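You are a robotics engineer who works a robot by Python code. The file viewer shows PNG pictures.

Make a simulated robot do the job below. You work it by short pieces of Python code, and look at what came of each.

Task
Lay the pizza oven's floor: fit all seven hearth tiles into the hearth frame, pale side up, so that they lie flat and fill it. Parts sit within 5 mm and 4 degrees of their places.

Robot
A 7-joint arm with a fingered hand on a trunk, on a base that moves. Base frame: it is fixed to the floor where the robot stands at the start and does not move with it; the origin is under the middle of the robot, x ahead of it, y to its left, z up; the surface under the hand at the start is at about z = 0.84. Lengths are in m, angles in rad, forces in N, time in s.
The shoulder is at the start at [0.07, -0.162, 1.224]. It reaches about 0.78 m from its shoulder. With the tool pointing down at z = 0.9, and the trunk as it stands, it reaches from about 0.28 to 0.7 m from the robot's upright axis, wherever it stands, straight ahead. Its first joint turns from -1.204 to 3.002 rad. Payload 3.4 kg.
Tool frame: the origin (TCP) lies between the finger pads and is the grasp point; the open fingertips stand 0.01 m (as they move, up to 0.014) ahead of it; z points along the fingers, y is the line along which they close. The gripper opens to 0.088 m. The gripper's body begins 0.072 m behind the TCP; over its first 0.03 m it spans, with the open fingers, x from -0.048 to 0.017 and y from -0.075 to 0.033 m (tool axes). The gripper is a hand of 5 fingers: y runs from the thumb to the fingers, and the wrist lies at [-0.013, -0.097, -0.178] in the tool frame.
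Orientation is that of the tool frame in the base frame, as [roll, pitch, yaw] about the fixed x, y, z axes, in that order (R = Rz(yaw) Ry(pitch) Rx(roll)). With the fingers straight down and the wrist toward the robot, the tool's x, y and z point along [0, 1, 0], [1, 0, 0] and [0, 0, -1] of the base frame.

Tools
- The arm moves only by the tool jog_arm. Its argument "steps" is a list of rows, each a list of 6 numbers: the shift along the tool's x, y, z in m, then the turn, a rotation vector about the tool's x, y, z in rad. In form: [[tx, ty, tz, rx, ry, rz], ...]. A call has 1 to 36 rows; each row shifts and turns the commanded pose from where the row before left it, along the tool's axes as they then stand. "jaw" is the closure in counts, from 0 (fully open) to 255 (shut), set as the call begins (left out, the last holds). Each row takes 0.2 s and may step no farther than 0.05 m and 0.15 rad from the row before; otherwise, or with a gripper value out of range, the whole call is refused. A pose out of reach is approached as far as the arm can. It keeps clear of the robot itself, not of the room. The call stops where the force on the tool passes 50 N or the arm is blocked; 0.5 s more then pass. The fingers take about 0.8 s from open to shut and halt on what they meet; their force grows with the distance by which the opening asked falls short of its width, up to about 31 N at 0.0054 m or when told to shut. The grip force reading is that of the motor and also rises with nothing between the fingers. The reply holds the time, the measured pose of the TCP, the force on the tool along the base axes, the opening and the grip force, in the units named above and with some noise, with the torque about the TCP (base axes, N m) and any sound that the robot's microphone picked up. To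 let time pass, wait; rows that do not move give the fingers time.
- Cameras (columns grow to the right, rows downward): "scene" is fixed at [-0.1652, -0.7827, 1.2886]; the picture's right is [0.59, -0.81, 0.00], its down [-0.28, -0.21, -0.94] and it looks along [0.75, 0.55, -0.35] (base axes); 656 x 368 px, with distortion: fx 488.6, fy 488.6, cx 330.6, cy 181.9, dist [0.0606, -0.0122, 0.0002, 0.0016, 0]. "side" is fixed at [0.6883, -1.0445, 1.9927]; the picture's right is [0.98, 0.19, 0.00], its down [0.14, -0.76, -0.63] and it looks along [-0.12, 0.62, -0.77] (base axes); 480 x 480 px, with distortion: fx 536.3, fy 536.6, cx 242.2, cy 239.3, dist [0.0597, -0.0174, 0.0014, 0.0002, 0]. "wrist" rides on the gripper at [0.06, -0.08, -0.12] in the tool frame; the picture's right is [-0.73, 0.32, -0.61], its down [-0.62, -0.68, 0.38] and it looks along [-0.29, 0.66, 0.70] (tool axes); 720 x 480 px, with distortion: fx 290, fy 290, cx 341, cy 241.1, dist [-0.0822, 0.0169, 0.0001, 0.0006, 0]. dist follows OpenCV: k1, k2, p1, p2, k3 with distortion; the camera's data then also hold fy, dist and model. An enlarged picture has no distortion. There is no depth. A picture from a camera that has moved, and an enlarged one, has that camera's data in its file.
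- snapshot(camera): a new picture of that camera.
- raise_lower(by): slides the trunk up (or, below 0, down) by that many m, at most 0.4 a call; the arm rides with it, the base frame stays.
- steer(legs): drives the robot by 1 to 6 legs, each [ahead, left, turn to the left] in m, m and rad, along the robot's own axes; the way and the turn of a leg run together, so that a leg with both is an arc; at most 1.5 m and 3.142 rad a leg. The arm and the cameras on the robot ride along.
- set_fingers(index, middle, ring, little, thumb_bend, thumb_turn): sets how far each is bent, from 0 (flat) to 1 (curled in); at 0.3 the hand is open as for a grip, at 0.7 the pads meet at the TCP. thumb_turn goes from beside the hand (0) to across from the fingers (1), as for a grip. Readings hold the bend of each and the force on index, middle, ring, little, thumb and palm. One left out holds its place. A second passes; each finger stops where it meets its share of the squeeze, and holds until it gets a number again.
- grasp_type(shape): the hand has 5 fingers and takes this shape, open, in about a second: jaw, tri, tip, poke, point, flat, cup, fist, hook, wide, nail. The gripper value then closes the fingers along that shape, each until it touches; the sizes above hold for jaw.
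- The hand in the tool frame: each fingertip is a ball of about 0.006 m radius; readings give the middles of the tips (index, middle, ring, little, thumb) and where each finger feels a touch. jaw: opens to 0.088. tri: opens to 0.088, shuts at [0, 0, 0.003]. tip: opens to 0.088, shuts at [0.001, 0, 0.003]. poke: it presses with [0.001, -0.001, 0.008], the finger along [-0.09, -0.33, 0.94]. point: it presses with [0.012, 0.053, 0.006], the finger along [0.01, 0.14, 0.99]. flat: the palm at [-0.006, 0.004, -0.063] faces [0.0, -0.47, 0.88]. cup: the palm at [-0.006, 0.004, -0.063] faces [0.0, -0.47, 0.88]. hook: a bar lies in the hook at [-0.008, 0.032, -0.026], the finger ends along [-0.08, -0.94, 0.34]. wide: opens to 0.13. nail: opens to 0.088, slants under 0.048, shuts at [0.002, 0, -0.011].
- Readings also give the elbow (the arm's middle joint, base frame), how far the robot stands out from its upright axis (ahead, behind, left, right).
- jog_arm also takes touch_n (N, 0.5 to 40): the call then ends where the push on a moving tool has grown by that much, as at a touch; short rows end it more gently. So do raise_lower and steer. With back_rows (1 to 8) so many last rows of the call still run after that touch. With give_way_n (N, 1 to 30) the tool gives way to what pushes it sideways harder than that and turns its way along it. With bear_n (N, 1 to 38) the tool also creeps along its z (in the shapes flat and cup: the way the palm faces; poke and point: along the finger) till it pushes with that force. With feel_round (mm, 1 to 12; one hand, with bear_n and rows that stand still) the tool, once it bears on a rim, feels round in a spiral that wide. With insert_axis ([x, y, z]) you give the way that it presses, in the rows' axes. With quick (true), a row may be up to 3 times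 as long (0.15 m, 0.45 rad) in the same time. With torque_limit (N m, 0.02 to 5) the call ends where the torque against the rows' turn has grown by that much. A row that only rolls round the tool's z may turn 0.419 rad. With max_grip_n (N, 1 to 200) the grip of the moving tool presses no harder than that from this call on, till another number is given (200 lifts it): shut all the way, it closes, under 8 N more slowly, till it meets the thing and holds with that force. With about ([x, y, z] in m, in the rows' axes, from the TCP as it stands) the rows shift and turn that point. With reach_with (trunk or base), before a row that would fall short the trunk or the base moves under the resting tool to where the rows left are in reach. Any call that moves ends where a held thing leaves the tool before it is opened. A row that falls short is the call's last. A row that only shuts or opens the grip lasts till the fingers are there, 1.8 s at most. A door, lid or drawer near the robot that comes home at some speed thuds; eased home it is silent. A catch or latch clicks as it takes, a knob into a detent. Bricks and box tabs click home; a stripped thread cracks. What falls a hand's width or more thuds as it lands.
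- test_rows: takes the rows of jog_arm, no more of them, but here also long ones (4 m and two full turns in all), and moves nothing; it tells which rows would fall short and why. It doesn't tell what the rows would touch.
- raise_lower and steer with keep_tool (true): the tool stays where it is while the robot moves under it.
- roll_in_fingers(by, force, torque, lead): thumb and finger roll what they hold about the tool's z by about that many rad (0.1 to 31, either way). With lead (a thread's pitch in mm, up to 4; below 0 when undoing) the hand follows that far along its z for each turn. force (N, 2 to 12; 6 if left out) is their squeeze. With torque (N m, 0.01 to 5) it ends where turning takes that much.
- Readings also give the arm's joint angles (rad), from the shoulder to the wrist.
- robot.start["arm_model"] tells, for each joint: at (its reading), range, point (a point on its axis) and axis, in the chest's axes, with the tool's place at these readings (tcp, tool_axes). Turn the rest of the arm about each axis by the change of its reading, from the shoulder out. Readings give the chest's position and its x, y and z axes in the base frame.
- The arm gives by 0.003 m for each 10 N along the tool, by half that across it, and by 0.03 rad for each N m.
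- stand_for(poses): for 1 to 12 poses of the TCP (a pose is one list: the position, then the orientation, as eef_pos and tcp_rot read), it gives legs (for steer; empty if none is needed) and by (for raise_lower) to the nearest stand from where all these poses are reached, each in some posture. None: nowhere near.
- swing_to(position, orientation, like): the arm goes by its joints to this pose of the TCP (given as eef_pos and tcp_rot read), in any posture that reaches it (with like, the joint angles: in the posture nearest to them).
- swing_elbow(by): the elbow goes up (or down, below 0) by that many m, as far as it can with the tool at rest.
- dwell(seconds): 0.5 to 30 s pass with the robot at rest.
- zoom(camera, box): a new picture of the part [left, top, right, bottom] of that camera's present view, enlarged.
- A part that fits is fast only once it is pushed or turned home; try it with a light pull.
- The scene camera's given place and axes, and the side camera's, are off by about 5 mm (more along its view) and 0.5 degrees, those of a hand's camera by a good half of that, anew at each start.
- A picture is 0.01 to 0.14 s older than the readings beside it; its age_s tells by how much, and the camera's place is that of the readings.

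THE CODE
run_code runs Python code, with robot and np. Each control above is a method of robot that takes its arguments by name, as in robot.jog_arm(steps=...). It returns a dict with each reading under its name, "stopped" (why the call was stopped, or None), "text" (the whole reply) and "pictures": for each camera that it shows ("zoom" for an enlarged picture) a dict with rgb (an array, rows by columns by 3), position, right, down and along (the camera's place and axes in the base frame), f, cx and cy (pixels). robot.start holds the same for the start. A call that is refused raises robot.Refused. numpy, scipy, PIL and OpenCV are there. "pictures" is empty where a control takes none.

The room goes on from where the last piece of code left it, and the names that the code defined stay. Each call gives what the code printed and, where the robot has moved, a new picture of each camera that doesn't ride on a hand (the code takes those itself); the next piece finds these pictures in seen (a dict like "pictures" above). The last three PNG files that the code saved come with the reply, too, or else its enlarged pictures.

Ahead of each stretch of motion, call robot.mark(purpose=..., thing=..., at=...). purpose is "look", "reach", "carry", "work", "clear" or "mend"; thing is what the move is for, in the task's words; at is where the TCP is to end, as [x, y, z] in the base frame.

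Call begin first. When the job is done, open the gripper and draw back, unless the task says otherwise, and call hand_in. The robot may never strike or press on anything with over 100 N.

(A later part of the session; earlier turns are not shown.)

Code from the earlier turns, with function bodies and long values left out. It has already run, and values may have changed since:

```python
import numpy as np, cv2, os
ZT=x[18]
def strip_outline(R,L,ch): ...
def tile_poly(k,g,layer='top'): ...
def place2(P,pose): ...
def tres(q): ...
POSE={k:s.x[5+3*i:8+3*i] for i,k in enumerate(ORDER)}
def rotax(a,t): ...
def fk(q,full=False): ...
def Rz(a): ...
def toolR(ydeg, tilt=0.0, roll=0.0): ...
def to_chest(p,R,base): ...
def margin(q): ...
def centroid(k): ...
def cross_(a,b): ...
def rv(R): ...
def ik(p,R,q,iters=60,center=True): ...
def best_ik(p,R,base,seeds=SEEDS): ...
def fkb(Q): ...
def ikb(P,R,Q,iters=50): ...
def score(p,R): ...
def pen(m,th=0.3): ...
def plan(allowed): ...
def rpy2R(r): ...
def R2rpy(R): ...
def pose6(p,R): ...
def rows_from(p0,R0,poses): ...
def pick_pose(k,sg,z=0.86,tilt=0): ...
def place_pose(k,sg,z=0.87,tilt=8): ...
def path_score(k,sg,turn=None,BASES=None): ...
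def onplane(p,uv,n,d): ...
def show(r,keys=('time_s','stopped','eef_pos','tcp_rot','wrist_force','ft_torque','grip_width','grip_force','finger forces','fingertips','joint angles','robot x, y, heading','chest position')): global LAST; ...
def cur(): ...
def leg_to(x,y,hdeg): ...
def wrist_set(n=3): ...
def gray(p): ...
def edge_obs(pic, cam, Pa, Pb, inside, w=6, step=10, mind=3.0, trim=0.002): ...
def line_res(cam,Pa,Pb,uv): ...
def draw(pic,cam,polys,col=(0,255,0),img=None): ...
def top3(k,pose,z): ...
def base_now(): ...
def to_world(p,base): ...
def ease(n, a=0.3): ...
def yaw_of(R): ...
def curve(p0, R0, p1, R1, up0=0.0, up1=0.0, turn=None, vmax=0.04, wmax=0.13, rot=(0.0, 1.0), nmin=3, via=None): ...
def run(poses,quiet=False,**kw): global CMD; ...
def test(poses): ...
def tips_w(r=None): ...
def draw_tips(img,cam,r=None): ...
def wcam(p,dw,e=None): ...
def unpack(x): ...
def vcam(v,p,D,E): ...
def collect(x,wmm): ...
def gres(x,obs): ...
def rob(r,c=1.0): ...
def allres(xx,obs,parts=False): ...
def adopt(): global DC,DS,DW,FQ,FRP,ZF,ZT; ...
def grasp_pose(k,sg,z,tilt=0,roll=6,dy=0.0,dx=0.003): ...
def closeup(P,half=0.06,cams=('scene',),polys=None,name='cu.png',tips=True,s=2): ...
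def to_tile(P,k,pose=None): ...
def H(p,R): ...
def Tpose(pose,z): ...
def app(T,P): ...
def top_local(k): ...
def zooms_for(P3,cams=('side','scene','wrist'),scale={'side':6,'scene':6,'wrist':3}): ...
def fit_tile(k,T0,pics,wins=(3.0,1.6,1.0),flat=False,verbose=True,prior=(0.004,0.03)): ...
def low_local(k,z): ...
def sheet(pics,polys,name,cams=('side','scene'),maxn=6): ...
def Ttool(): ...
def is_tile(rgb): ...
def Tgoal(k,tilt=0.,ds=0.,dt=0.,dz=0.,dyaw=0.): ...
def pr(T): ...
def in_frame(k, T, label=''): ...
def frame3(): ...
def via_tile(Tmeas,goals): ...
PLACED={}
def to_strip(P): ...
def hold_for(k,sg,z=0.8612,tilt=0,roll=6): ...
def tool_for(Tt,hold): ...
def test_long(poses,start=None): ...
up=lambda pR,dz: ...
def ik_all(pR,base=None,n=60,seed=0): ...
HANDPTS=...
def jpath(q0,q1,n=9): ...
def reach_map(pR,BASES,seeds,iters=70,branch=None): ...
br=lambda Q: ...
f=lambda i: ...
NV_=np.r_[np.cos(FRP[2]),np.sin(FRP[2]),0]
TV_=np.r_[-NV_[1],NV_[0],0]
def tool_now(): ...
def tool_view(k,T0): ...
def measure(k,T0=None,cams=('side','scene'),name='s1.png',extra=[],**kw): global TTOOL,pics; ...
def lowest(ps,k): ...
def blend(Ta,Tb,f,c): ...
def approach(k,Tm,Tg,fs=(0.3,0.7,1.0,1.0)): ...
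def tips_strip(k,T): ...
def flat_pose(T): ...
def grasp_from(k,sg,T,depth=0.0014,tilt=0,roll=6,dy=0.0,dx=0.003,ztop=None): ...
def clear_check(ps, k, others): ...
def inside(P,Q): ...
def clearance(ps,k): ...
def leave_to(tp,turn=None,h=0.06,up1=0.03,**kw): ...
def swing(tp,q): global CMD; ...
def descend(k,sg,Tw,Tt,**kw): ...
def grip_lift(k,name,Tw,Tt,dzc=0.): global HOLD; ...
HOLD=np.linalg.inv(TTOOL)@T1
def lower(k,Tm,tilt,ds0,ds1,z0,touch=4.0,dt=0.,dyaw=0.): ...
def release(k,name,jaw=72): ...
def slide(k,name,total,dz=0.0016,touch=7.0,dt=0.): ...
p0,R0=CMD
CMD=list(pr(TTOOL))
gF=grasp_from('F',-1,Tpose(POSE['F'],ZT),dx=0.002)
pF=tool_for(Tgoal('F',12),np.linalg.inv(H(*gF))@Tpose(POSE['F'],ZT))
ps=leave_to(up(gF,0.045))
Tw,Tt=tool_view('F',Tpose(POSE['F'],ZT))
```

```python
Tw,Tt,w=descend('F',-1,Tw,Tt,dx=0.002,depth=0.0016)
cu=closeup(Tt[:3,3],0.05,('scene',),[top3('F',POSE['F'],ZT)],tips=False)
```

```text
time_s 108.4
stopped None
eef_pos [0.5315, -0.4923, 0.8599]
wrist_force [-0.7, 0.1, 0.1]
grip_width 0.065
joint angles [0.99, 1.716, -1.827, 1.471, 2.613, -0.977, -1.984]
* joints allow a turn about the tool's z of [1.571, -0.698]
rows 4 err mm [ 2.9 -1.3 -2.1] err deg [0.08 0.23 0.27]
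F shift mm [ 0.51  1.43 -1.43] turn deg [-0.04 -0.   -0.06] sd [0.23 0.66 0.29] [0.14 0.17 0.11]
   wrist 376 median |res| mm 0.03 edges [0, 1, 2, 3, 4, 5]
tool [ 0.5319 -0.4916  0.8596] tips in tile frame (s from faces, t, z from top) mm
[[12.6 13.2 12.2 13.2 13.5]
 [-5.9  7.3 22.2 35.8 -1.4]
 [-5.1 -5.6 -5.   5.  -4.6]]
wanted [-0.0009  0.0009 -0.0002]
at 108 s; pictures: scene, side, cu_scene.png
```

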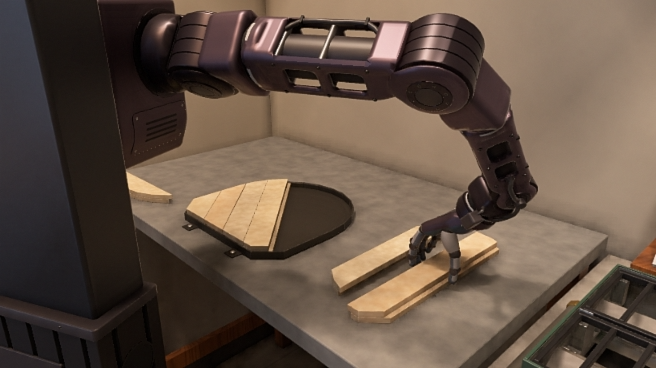

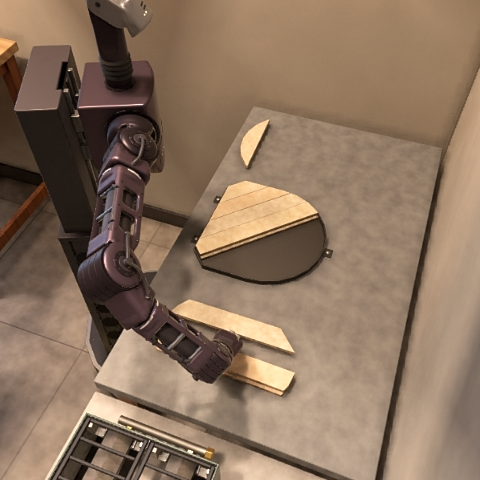

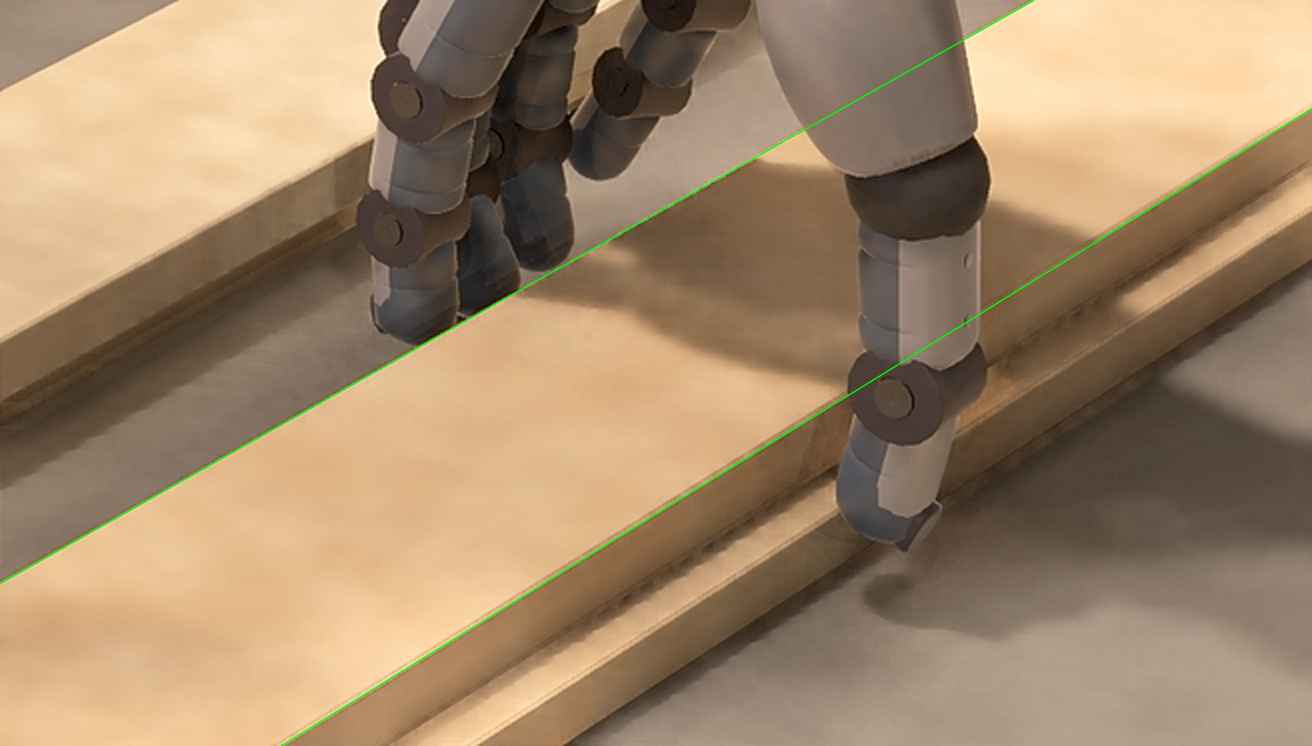

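```python
T1=grip_lift('F','fifth hearth tile',Tw,Tt,0.0003)
```

```text
time_s 110.3
stopped None
eef_pos [0.5319, -0.4923, 0.8599]
tcp_rot [-3.136, -0.109, 2.952]
wrist_force [0.7, 1.8, -0.9]
ft_torque [-0.12, -0.04, -0.01]
grip_width 0.0335
grip_force 30.8
finger forces [16.8, 9.4, 3.5, 0.1, 28.6, 0.0]
fingertips [[0.0054, 0.0278, 0.0028], [-0.0102, 0.0284, 0.0024], [-0.0237, 0.0287, 0.0003], [-0.0358, 0.0294, -0.0099], [0.0003, -0.0276, 0.0031]]
joint angles [0.99, 1.717, -1.826, 1.475, 2.606, -0.974, -1.979]
robot x, y, heading [0.1887, -0.1062, 0.264]
chest position [0.192, -0.1065, 1.2179]
* mean force [0.44, 1.13, 0.23]
* touch [[0.0061, 0.0259, 0.0025], [-0.0095, 0.0253, 0.0032], [-0.0232, 0.0254, 0.001], None, [-0.0032, -0.0292, 0.0071]]
* joints allow a turn about the tool's z of [1.571, -0.698]
rows 4 err mm [ 3.3 -1.3 -2.4] err deg [-0.27  0.3   0.25]
[[ 0.0052 -0.0245 -0.0029]
 [ 0.0057 -0.009  -0.0053]
 [ 0.0055  0.0048 -0.0046]
 [ 0.0603 -0.0153 -0.0085]] 0.005749889232766852 0.05507356847434893
time_s 111.5
stopped None
eef_pos [0.5316, -0.4905, 0.8787]
tcp_rot [-3.139, -0.11, 2.952]
wrist_force [0.5, 0.6, -7.1]
ft_torque [0.04, 0.05, 0.0]
grip_width 0.0328
grip_force 30.5
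finger forces [16.1, 9.3, 3.4, 0.4, 29.2, 0.0]
fingertips [[0.0054, 0.0278, 0.0028], [-0.0105, 0.0282, 0.0028], [-0.0237, 0.0287, 0.0003], [-0.0361, 0.0279, -0.0102], [0.0003, -0.0276, 0.0031]]
joint angles [0.997, 1.763, -1.773, 1.52, 2.56, -1.004, -1.922]
robot x, y, heading [0.1887, -0.1062, 0.264]
chest position [0.1921, -0.107, 1.2188]
* touch [[0.006, 0.0243, 0.0035], [-0.0101, 0.0261, 0.003], [-0.0233, 0.0259, -0.0001], [-0.0352, 0.0256, -0.006], [-0.0036, -0.0294, 0.0067]]
* joints allow a turn about the tool's z of [1.571, -0.524]
rows 4 err mm [ 3.   0.5 -1.6] err deg [-0.09  0.33  0.23]
F shift mm [ 0.76 -0.63  0.45] turn deg [0.16 0.4  0.05] sd [0.13 0.12 0.13] [0.04 0.1  0.05]
   side 92 median |res| mm 0.14 edges [0, 1, 2, 5]
   scene 250 median |res| mm 0.04 edges [0, 1, 2, 3, 4, 5]
 F low edge off (s,t,z) mm [ 251.52 -271.42   13.89] pitch/tilt/yaw deg [  0.14   0.34 -46.08]
at 111 s; pictures: scene, side, s1.png
```

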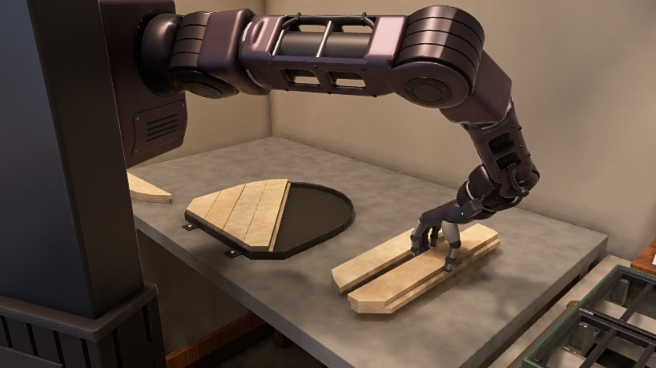

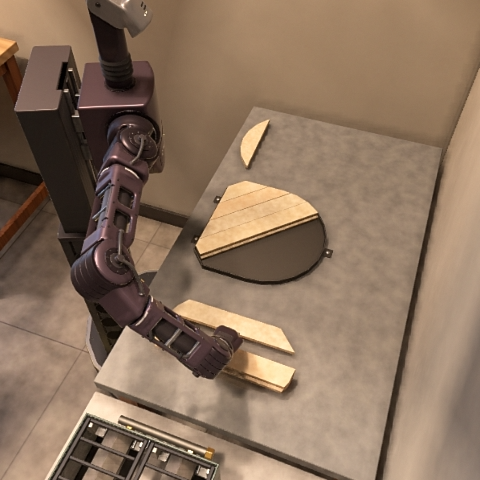

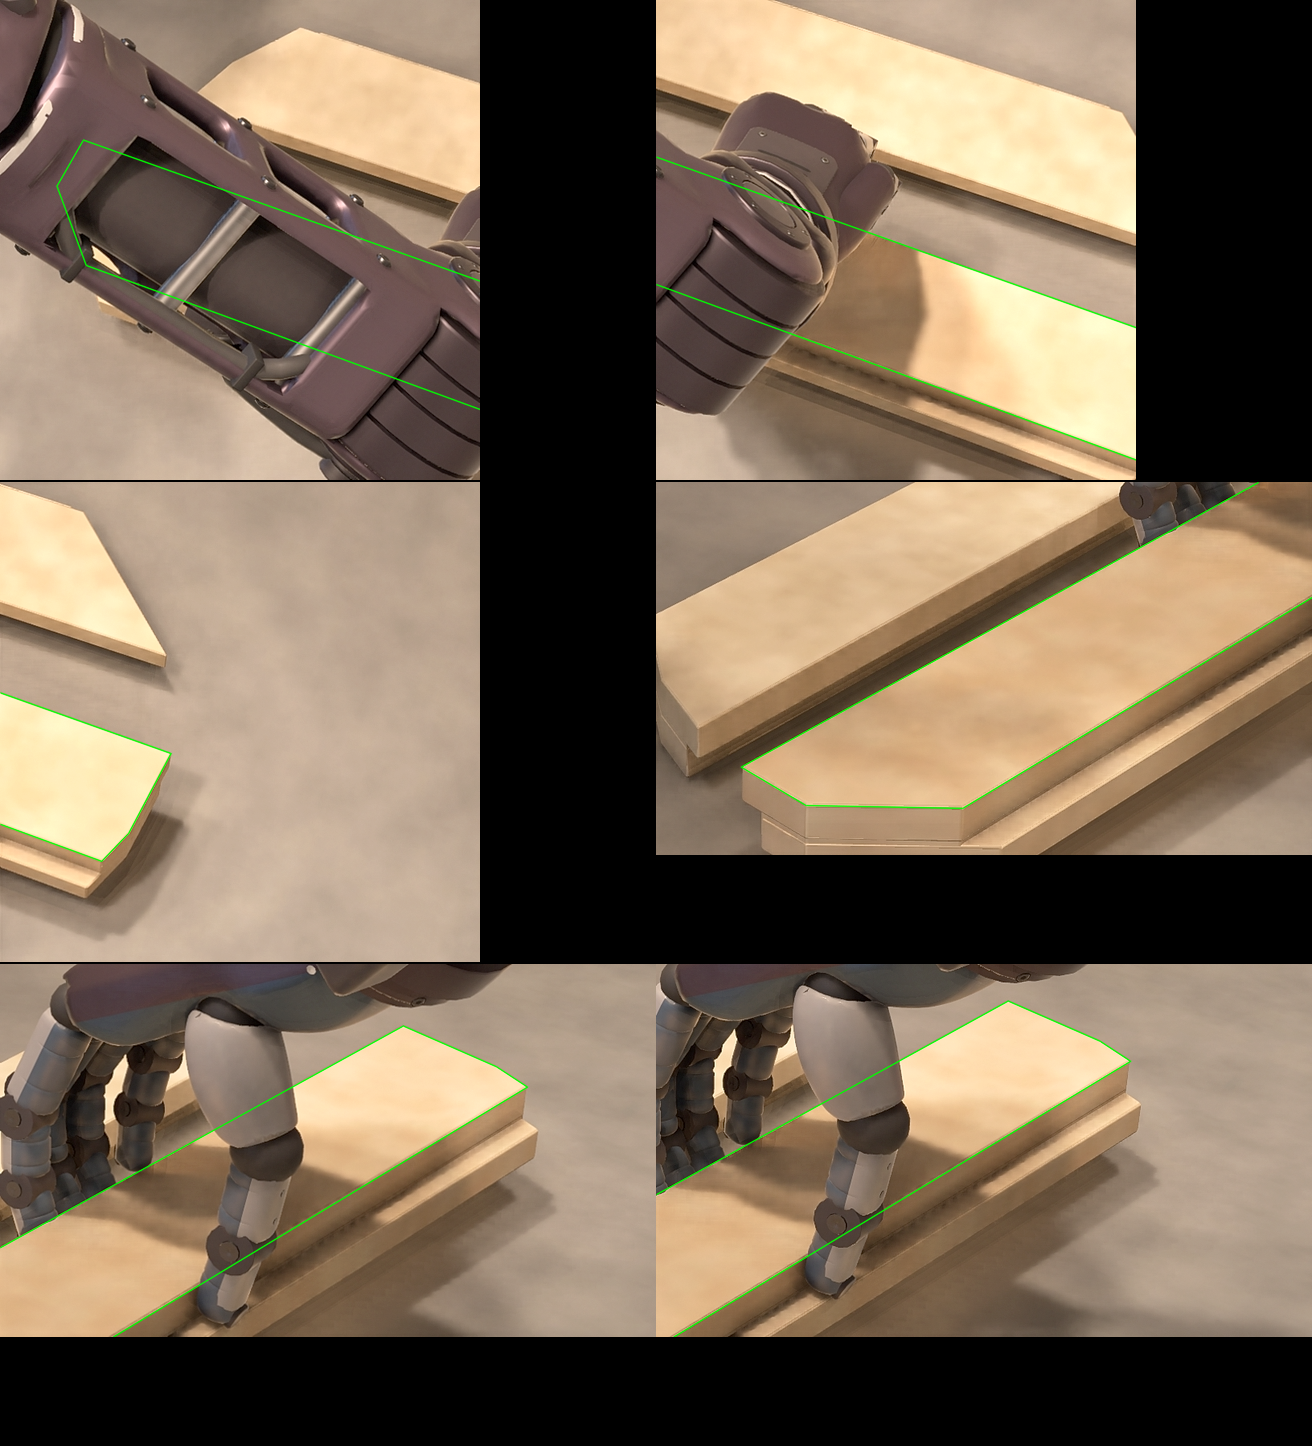

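```python
CMD=list(pr(TTOOL))
tp=tool_for(Tgoal('F',12.3,ds=-0.001,dz=0.019),HOLD); print(tp[0],yaw_of(tp[1]))
ps=curve(*CMD,*tp,up0=0.045,up1=0.04,rot=(0.15,0.9),vmax=0.03,wmax=0.1); test(ps)
cl=clearance(ps,'F'); print(cl); assert cl.min()>4
r=run(ps)
T1=measure('F',wins=(7,4,2,1.0),prior=(0.005,0.06),extra=[frame3()[1]])
```

```text
[ 0.588  -0.1365  0.8899] 125.40434760182863
18 max step 0.028 0.075 every row is in reach
[22. 32. 44. 52. 38. 40. 41. 42. 43. 53. 53. 45. 43. 38. 32. 22. 12.  8.]
time_s 115.9
stopped None
eef_pos [0.5898, -0.1372, 0.8887]
tcp_rot [2.935, -0.107, -2.506]
wrist_force [0.4, 0.5, -7.6]
ft_torque [0.04, 0.02, 0.01]
grip_width 0.0323
grip_force 31.0
finger forces [15.7, 8.5, 3.7, 1.1, 30.3, 0.0]
fingertips [[0.0054, 0.0278, 0.0028], [-0.0083, 0.0278, 0.0027], [-0.0228, 0.0282, 0.0], [-0.0355, 0.0228, -0.0099], [0.0003, -0.0276, 0.0031]]
joint angles [1.068, 0.948, -1.471, 1.669, 2.147, -1.176, -1.461]
robot x, y, heading [0.1887, -0.1062, 0.264]
chest position [0.1935, -0.1063, 1.2169]
* touch [[0.0062, 0.0252, 0.0031], [-0.0087, 0.0246, 0.0031], [-0.0235, 0.0252, 0.0001], [-0.0376, 0.0236, -0.0047], [0.0005, -0.0253, 0.0035]]
* joints allow a turn about the tool's z of [0.873, -1.92]
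rows 18 err mm [ 1.8 -0.7 -1.2] err deg [-0.14 -0.13 -0.28]
F shift mm [ 0.9   3.76 -0.65] turn deg [-0.66 -0.44 -0.58] sd [0.06 0.18 0.15] [0.04 0.35 0.03]
   side 38 median |res| mm 0.08 edges [0, 1, 2, 5]
   scene 64 median |res| mm 0.14 edges [0, 2, 3, 4, 5]
 F low edge off (s,t,z) mm [ 0.4   2.1  17.88] pitch/tilt/yaw deg [-0.65 11.78 -0.73]
at 116 s; pictures: scene, side, s1.png
```

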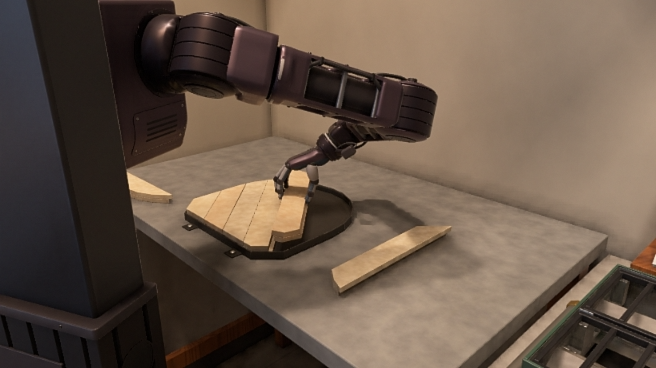

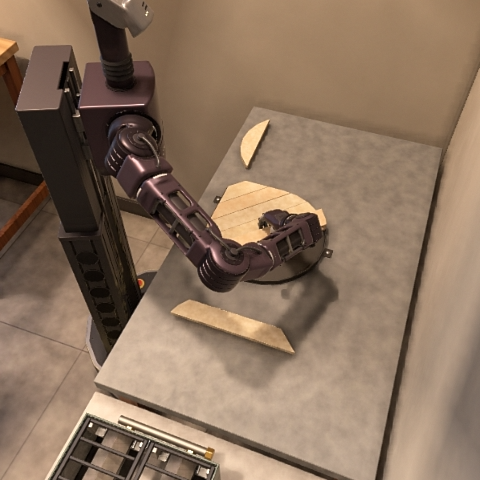

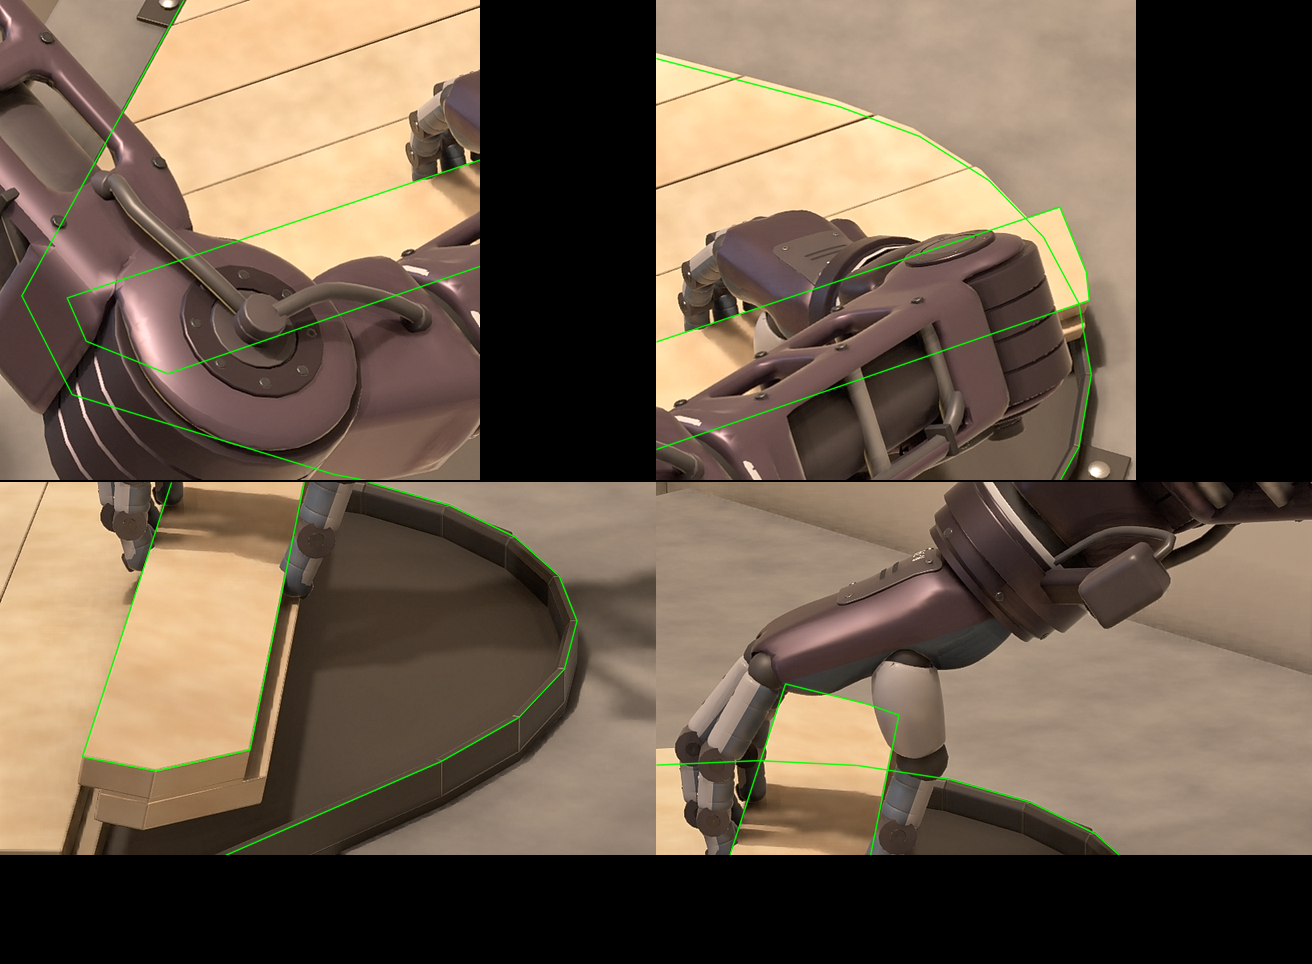

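```python
HOLD=np.linalg.inv(TTOOL)@T1
ps=approach('F',T1,Tgoal('F',12.0,ds=-0.0012,dt=0.0,dz=0.0138),fs=(0.25,0.6,0.9,1.0)); test(ps)
r=run(ps,quiet=True)
T1=measure('F',wins=(4,2,1.0),extra=[frame3()[1]])
```

```text
4 max step 0.002 0.005 every row is in reach
time_s 116.8
stopped None
eef_pos [0.5868, -0.1376, 0.886]
wrist_force [-0.3, 0.1, -6.5]
grip_width 0.0321
joint angles [1.073, 0.951, -1.496, 1.676, 2.152, -1.161, -1.48]
* touch [[0.0059, 0.0251, 0.0031], [-0.0091, 0.025, 0.0027], [-0.0237, 0.0245, -0.0003], [-0.0388, 0.0235, -0.0049], [-0.0003, -0.0251, 0.0027]]
* joints allow a turn about the tool's z of [0.873, -1.92]
rows 4 err mm [ 1.9 -0.8  0.1] err deg [-0.27  0.01 -0.32]
F shift mm [ 1.47 -1.2  -0.46] turn deg [-0.12  0.15  0.02] sd [0.06 0.17 0.15] [0.04 0.35 0.03]
   side 41 median |res| mm 0.08 edges [0, 1, 2, 5]
   scene 65 median |res| mm 0.15 edges [0, 2, 3, 4, 5]
 F low edge off (s,t,z) mm [-1.5  -0.55 15.15] pitch/tilt/yaw deg [-0.3  12.   -0.08]
at 117 s; pictures: scene, side, s1.png
```

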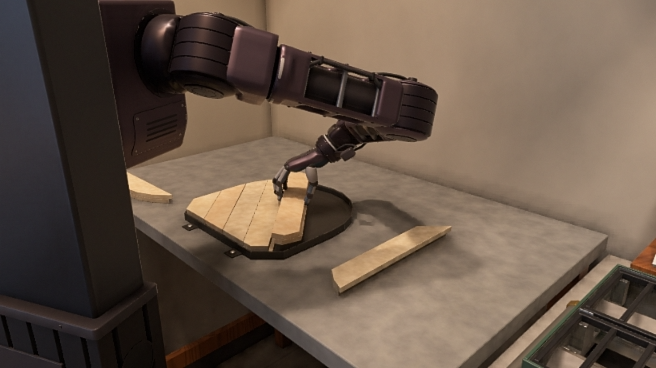

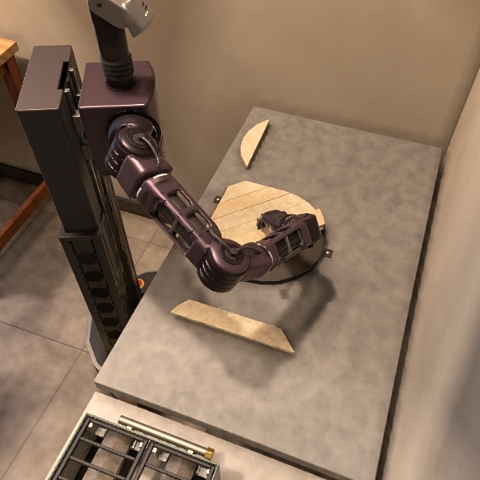

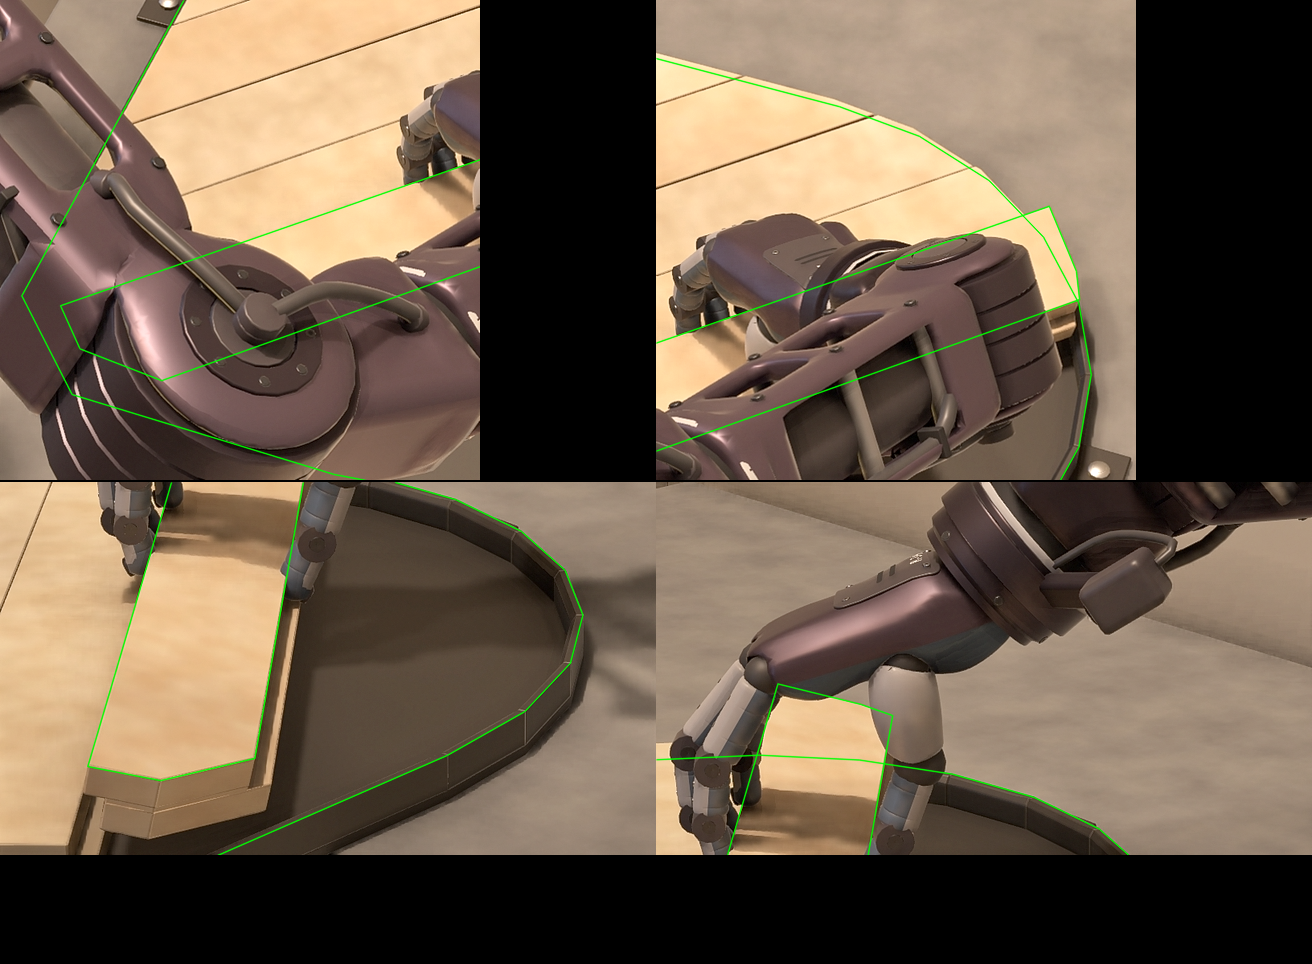

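```python
HOLD=np.linalg.inv(TTOOL)@T1
r=lower('F',T1,12.0,-0.0013,-0.0014,0.0151,dt=-0.0003)
T2=measure('F',extra=[frame3()[1]],wins=(5,2.5,1.0))
```

```text
time_s 119.5
stopped stopped in row 11: the force on the tool changed by as much as was asked; the commanded pose now lies on the row's line, as far along as the tool got
eef_pos [0.5867, -0.1378, 0.8703]
tcp_rot [2.933, -0.093, -2.495]
wrist_force [-0.3, 0.5, -5.2]
ft_torque [-0.01, 0.05, 0.02]
grip_width 0.0321
grip_force 30.6
finger forces [15.8, 9.2, 3.7, 0.8, 31.1, 0.0]
fingertips [[0.0054, 0.0278, 0.0028], [-0.0083, 0.0278, 0.0027], [-0.024, 0.0292, 0.0], [-0.0346, 0.0233, -0.0098], [0.0003, -0.0276, 0.0031]]
joint angles [1.042, 0.937, -1.492, 1.649, 2.14, -1.145, -1.513]
robot x, y, heading [0.1887, -0.1062, 0.264]
chest position [0.1933, -0.1063, 1.2169]
* touch [[0.0051, 0.0254, 0.0039], [-0.009, 0.0251, 0.0022], [-0.0241, 0.0246, 0.0005], [-0.0388, 0.0253, -0.0052], [-0.0004, -0.0254, 0.0033]]
* joints allow a turn about the tool's z of [0.873, -2.094]
* stopped in row 11 the force on the tool changed by as much as was asked; the commanded pose now lies on the row's line, as far along as the tool got
rows 11 err mm [ 1.6 -1.   1.1] err deg [-0.28 -0.06 -0.28]
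F shift mm [-1.65 -0.28 -1.74] turn deg [-0.22 -0.56  0.63] sd [0.06 0.19 0.18] [0.05 0.35 0.03]
   side 44 median |res| mm 0.06 edges [0, 1, 2, 5]
   scene 61 median |res| mm 0.07 edges [0, 2, 3, 4, 5]
 F low edge off (s,t,z) mm [-1.73  0.    0.14] pitch/tilt/yaw deg [-0.01 11.5   0.61]
at 120 s; pictures: scene, side, s1.png
```

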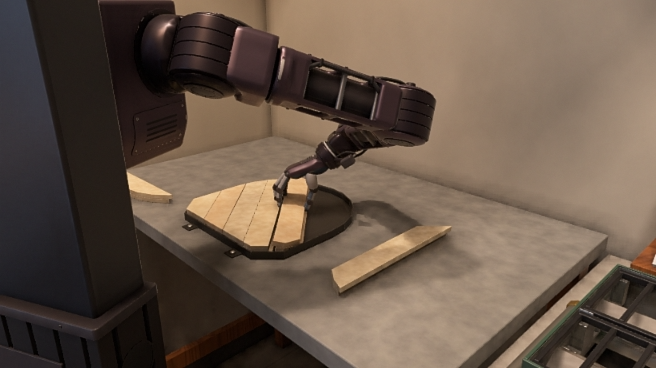

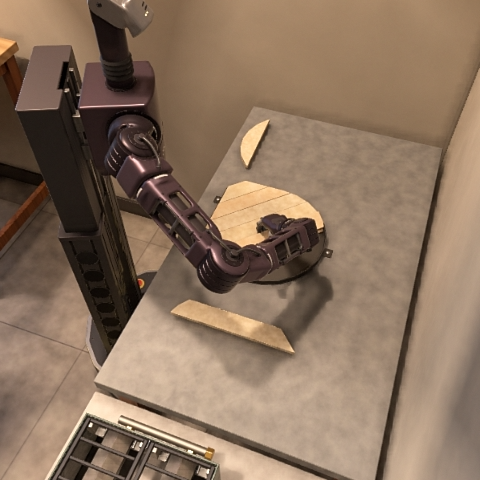

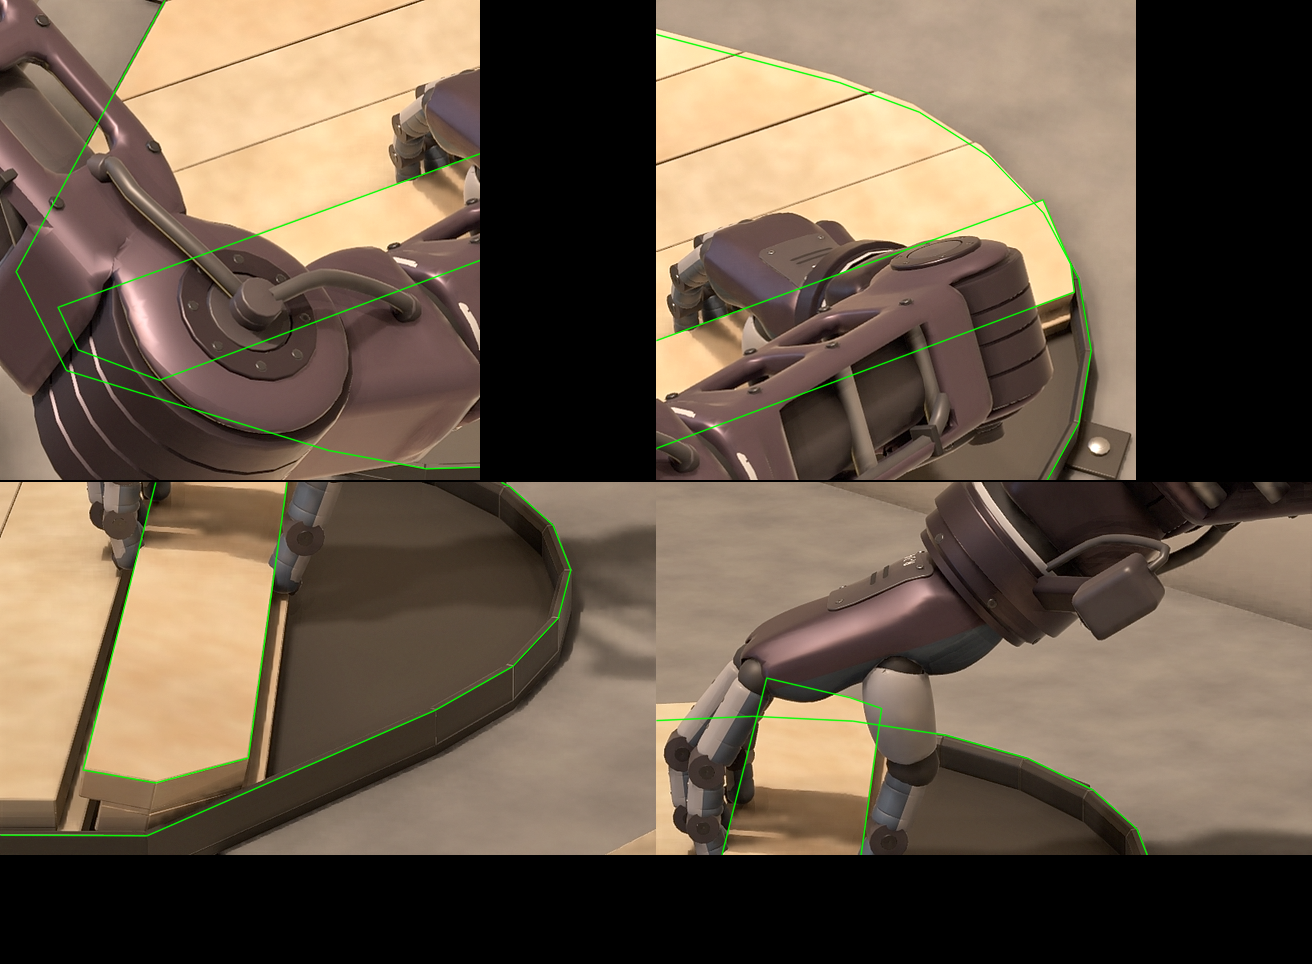

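```python
TTOOL=tool_now()[0]
CMD=list(pr(TTOOL))
out=release('F','fifth hearth tile')
```

```text
time_s 120.9
stopped None
eef_pos [0.5859, -0.1386, 0.8707]
tcp_rot [2.932, -0.09, -2.494]
wrist_force [-0.4, -0.6, 0.0]
ft_torque [-0.01, 0.01, -0.01]
grip_width 0.0622
grip_force 0.1
finger forces [0.0, 0.0, 0.0, 0.0, 0.0, 0.1]
fingertips [[0.0052, 0.0383, 0.0048], [-0.009, 0.0375, 0.0032], [-0.0232, 0.0372, 0.0012], [-0.035, 0.037, -0.0107], [-0.0007, -0.0381, 0.0017]]
joint angles [1.038, 0.939, -1.492, 1.648, 2.142, -1.145, -1.517]
robot x, y, heading [0.1887, -0.1062, 0.264]
chest position [0.1919, -0.1062, 1.2176]
* mean force [0.02, 0.17, -0.67]
* joints allow a turn about the tool's z of [0.873, -2.094]
rows 3 err mm [ 0.7 -1.6 -2.9] err deg [-0.01 -0.06  0.05]
F shift mm [ 1.32 -0.24  0.22] turn deg [ 0.01 -0.29 -0.01] sd [0.06 0.16 0.13] [0.03 0.22 0.03]
   side 42 median |res| mm 0.06 edges [0, 1, 2, 5]
   scene 90 median |res| mm 0.06 edges [0, 1, 2, 3, 4, 5]
 F low edge off (s,t,z) mm [ 1.42 -0.24  0.37] pitch/tilt/yaw deg [ 0.01 -0.29 -0.01]
[[ 13.1  12.5  12.3  10.   12.7]
 [-10.2   4.1  18.4  31.3  -2.7]
 [  8.7   8.8   9.4  19.9  -5.2]]
at 121 s; pictures: scene, side, s1.png
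```

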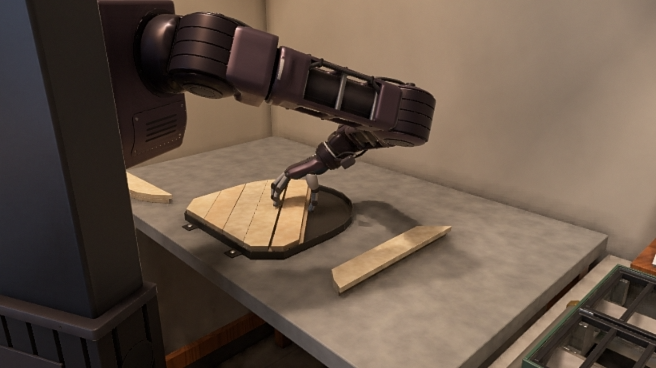

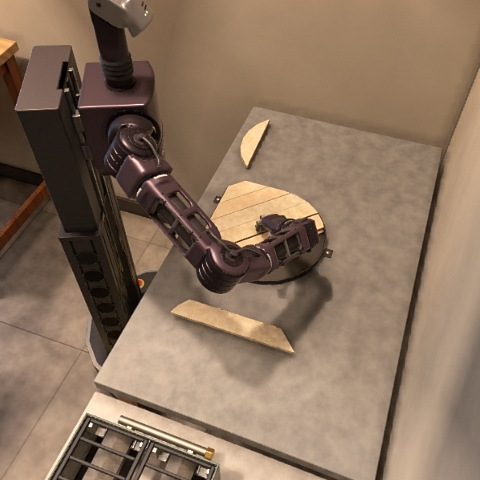

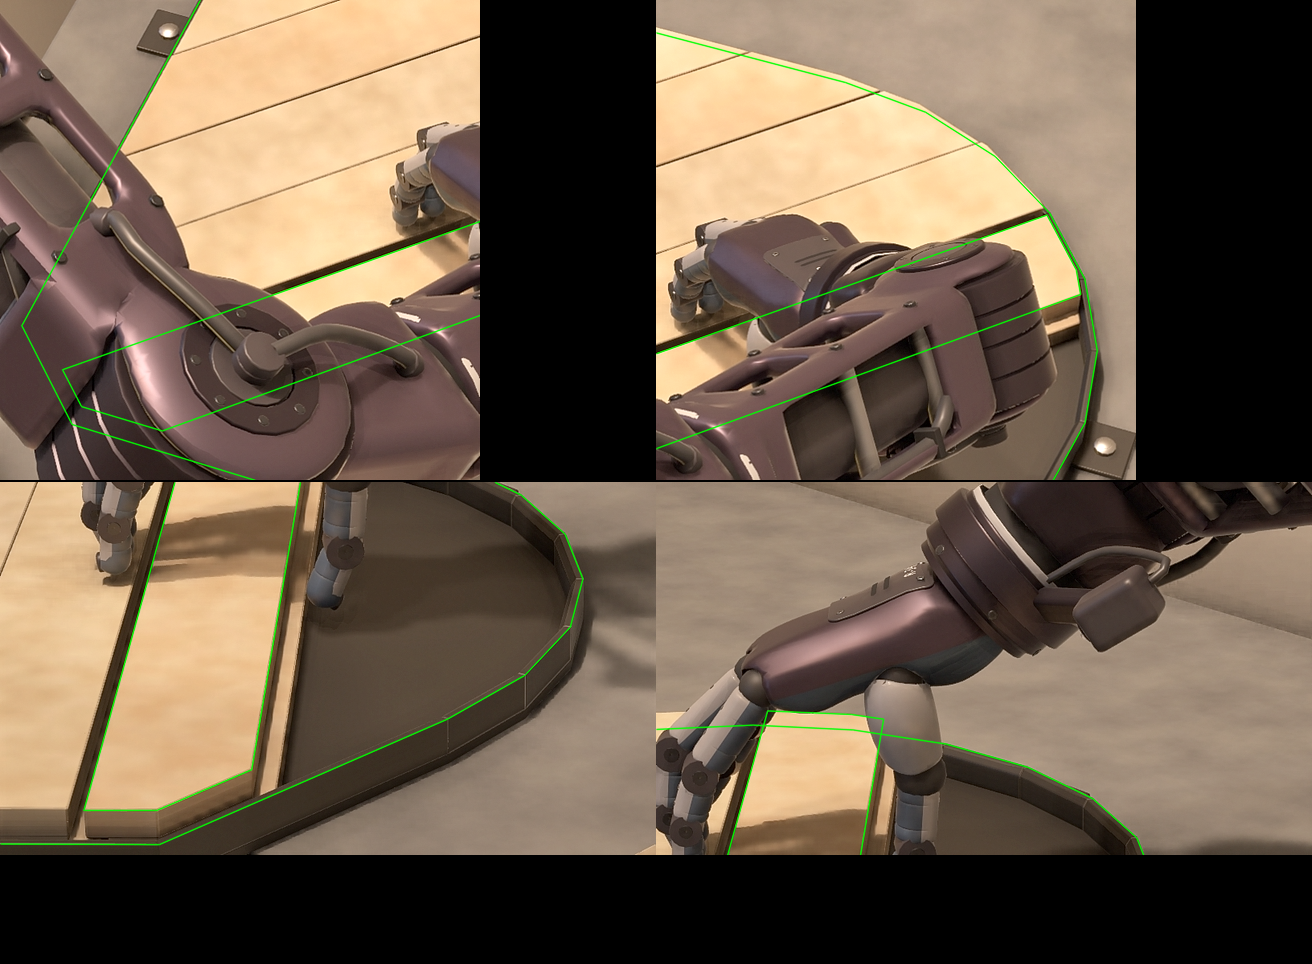

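```python
slide('F','fifth hearth tile',0.0155)
out=tips_strip('F',PLACED['F'])
```

```text
time_s 123.0
stopped None
eef_pos [0.5767, -0.1256, 0.8721]
tcp_rot [2.933, -0.093, -2.496]
wrist_force [1.5, -2.6, 0.3]
ft_torque [-0.02, -0.02, 0.0]
grip_width 0.0624
grip_force 0.2
finger forces [0.0, 0.0, 0.0, 0.0, 3.3, 0.0]
fingertips [[0.0052, 0.0383, 0.0048], [-0.009, 0.0375, 0.0032], [-0.0232, 0.0372, 0.0012], [-0.035, 0.037, -0.0107], [0.0, -0.0393, 0.0021]]
joint angles [1.038, 0.925, -1.494, 1.689, 2.117, -1.114, -1.464]
robot x, y, heading [0.1887, -0.1062, 0.264]
chest position [0.1923, -0.1067, 1.2176]
* touch [None, None, None, None, [-0.0016, -0.0364, 0.0038]]
* joints allow a turn about the tool's z of [0.873, -2.094]
rows 8 err mm [ 0.4 -1.3 -3.1] err deg [-0.16  0.04 -0.06]
F shift mm [-0.74 -0.25  0.5 ] turn deg [ 0.06 -0.53  0.09] sd [0.07 0.18 0.16] [0.04 0.26 0.03]
   side 43 median |res| mm 0.11 edges [0, 1, 2, 5]
   scene 84 median |res| mm 0.05 edges [0, 2, 3, 4, 5]
 F low edge off (s,t,z) mm [-2.05 -0.18  0.78] pitch/tilt/yaw deg [ 0.06 -0.53  0.09]
[[23.7 23.  22.8 20.5  3.2]
 [-9.2  5.1 19.4 32.3 -2.6]
 [10.5 10.6 11.2 21.7 -4.1]]
at 123 s; pictures: scene, side, s1.png
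```

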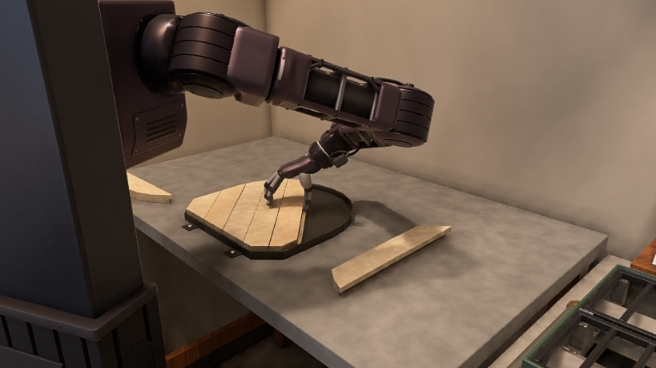

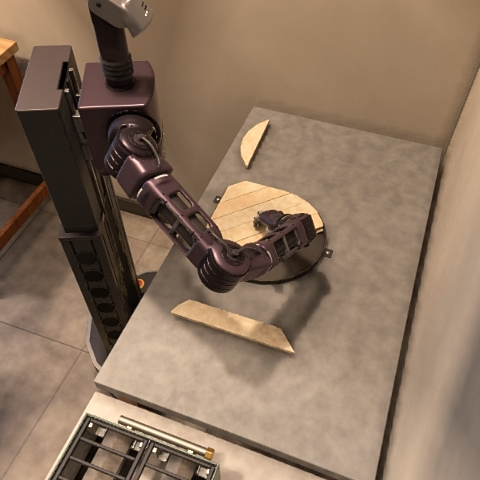

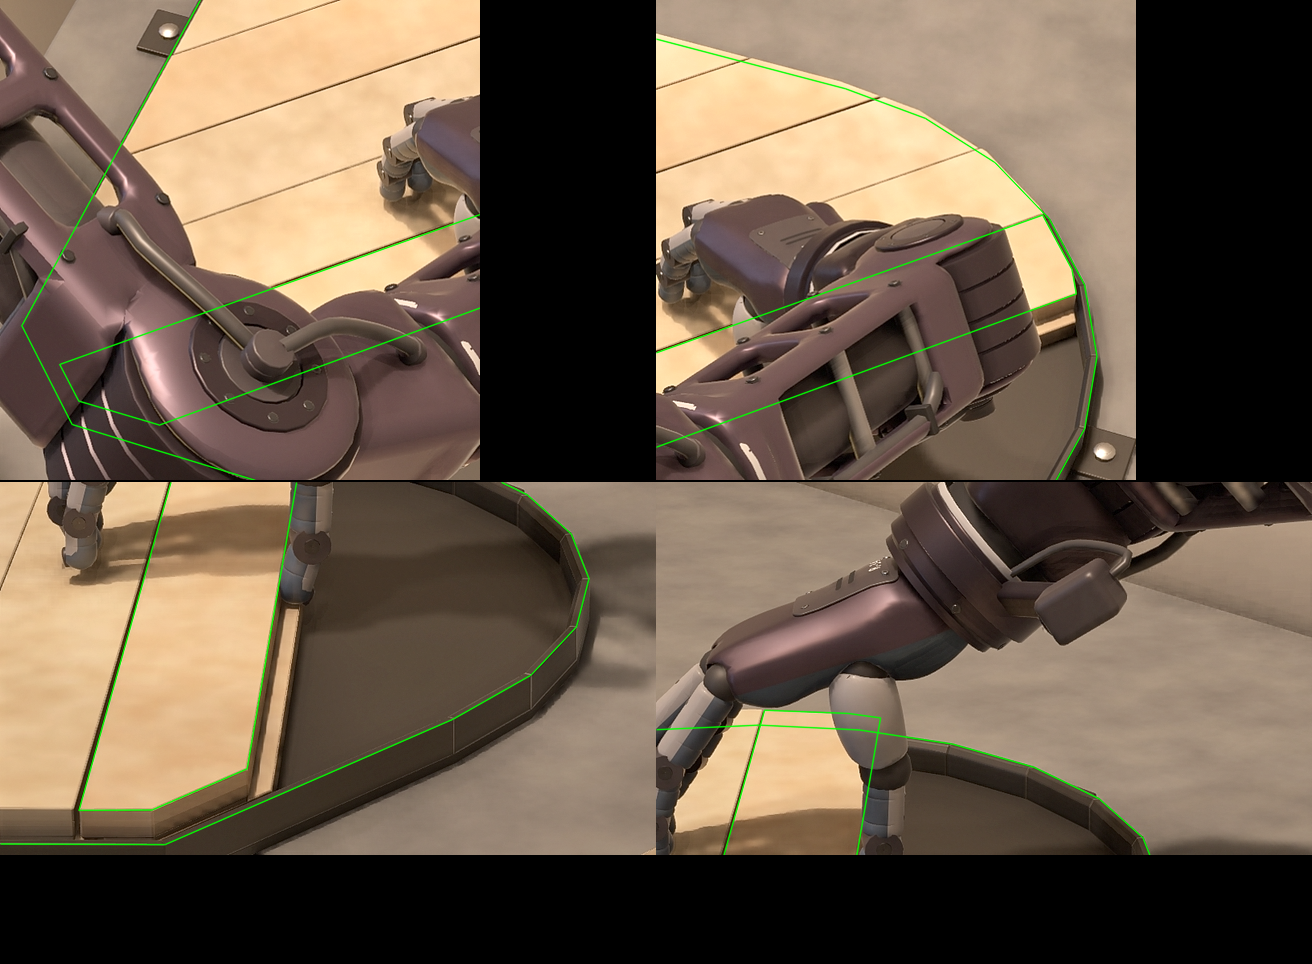

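```python
p0,R0=CMD
r=run([(p0-NV_*d,R0) for d in (0.0010,0.0018)],touch_n=7.0)
PLACED['F']=measure('F',Tgoal('F',ds=-0.003),extra=[frame3()[1]],wins=(4,2,1.0))
```

```text
time_s 123.9
stopped None
eef_pos [0.5772, -0.1256, 0.8733]
tcp_rot [2.933, -0.093, -2.496]
wrist_force [2.6, -4.7, -1.1]
ft_torque [-0.02, 0.0, -0.03]
grip_width 0.0635
grip_force 0.1
finger forces [0.0, 0.0, 0.1, 0.1, 4.7, 0.0]
fingertips [[0.0052, 0.0383, 0.0048], [-0.009, 0.0375, 0.0032], [-0.0232, 0.0372, 0.0012], [-0.035, 0.037, -0.0107], [0.0005, -0.0404, 0.0013]]
joint angles [1.04, 0.923, -1.494, 1.695, 2.112, -1.11, -1.457]
robot x, y, heading [0.1887, -0.1062, 0.264]
chest position [0.1936, -0.1066, 1.2175]
* touch [None, None, None, None, [0.0002, -0.0356, 0.0027]]
* joints allow a turn about the tool's z of [0.873, -2.094]
rows 2 err mm [ 1.9 -2.8 -1.9] err deg [-0.16  0.04 -0.06]
F shift mm [-0.09 -0.09  0.45] turn deg [ 0.05 -0.88 -0.12] sd [0.07 0.18 0.15] [0.04 0.24 0.03]
   side 42 median |res| mm 0.04 edges [0, 1, 2, 5]
   scene 83 median |res| mm 0.06 edges [0, 2, 3, 4, 5]
 F low edge off (s,t,z) mm [-2.79 -0.14  0.92] pitch/tilt/yaw deg [ 0.05 -0.88 -0.12]
at 124 s; pictures: scene, side, s1.png
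```

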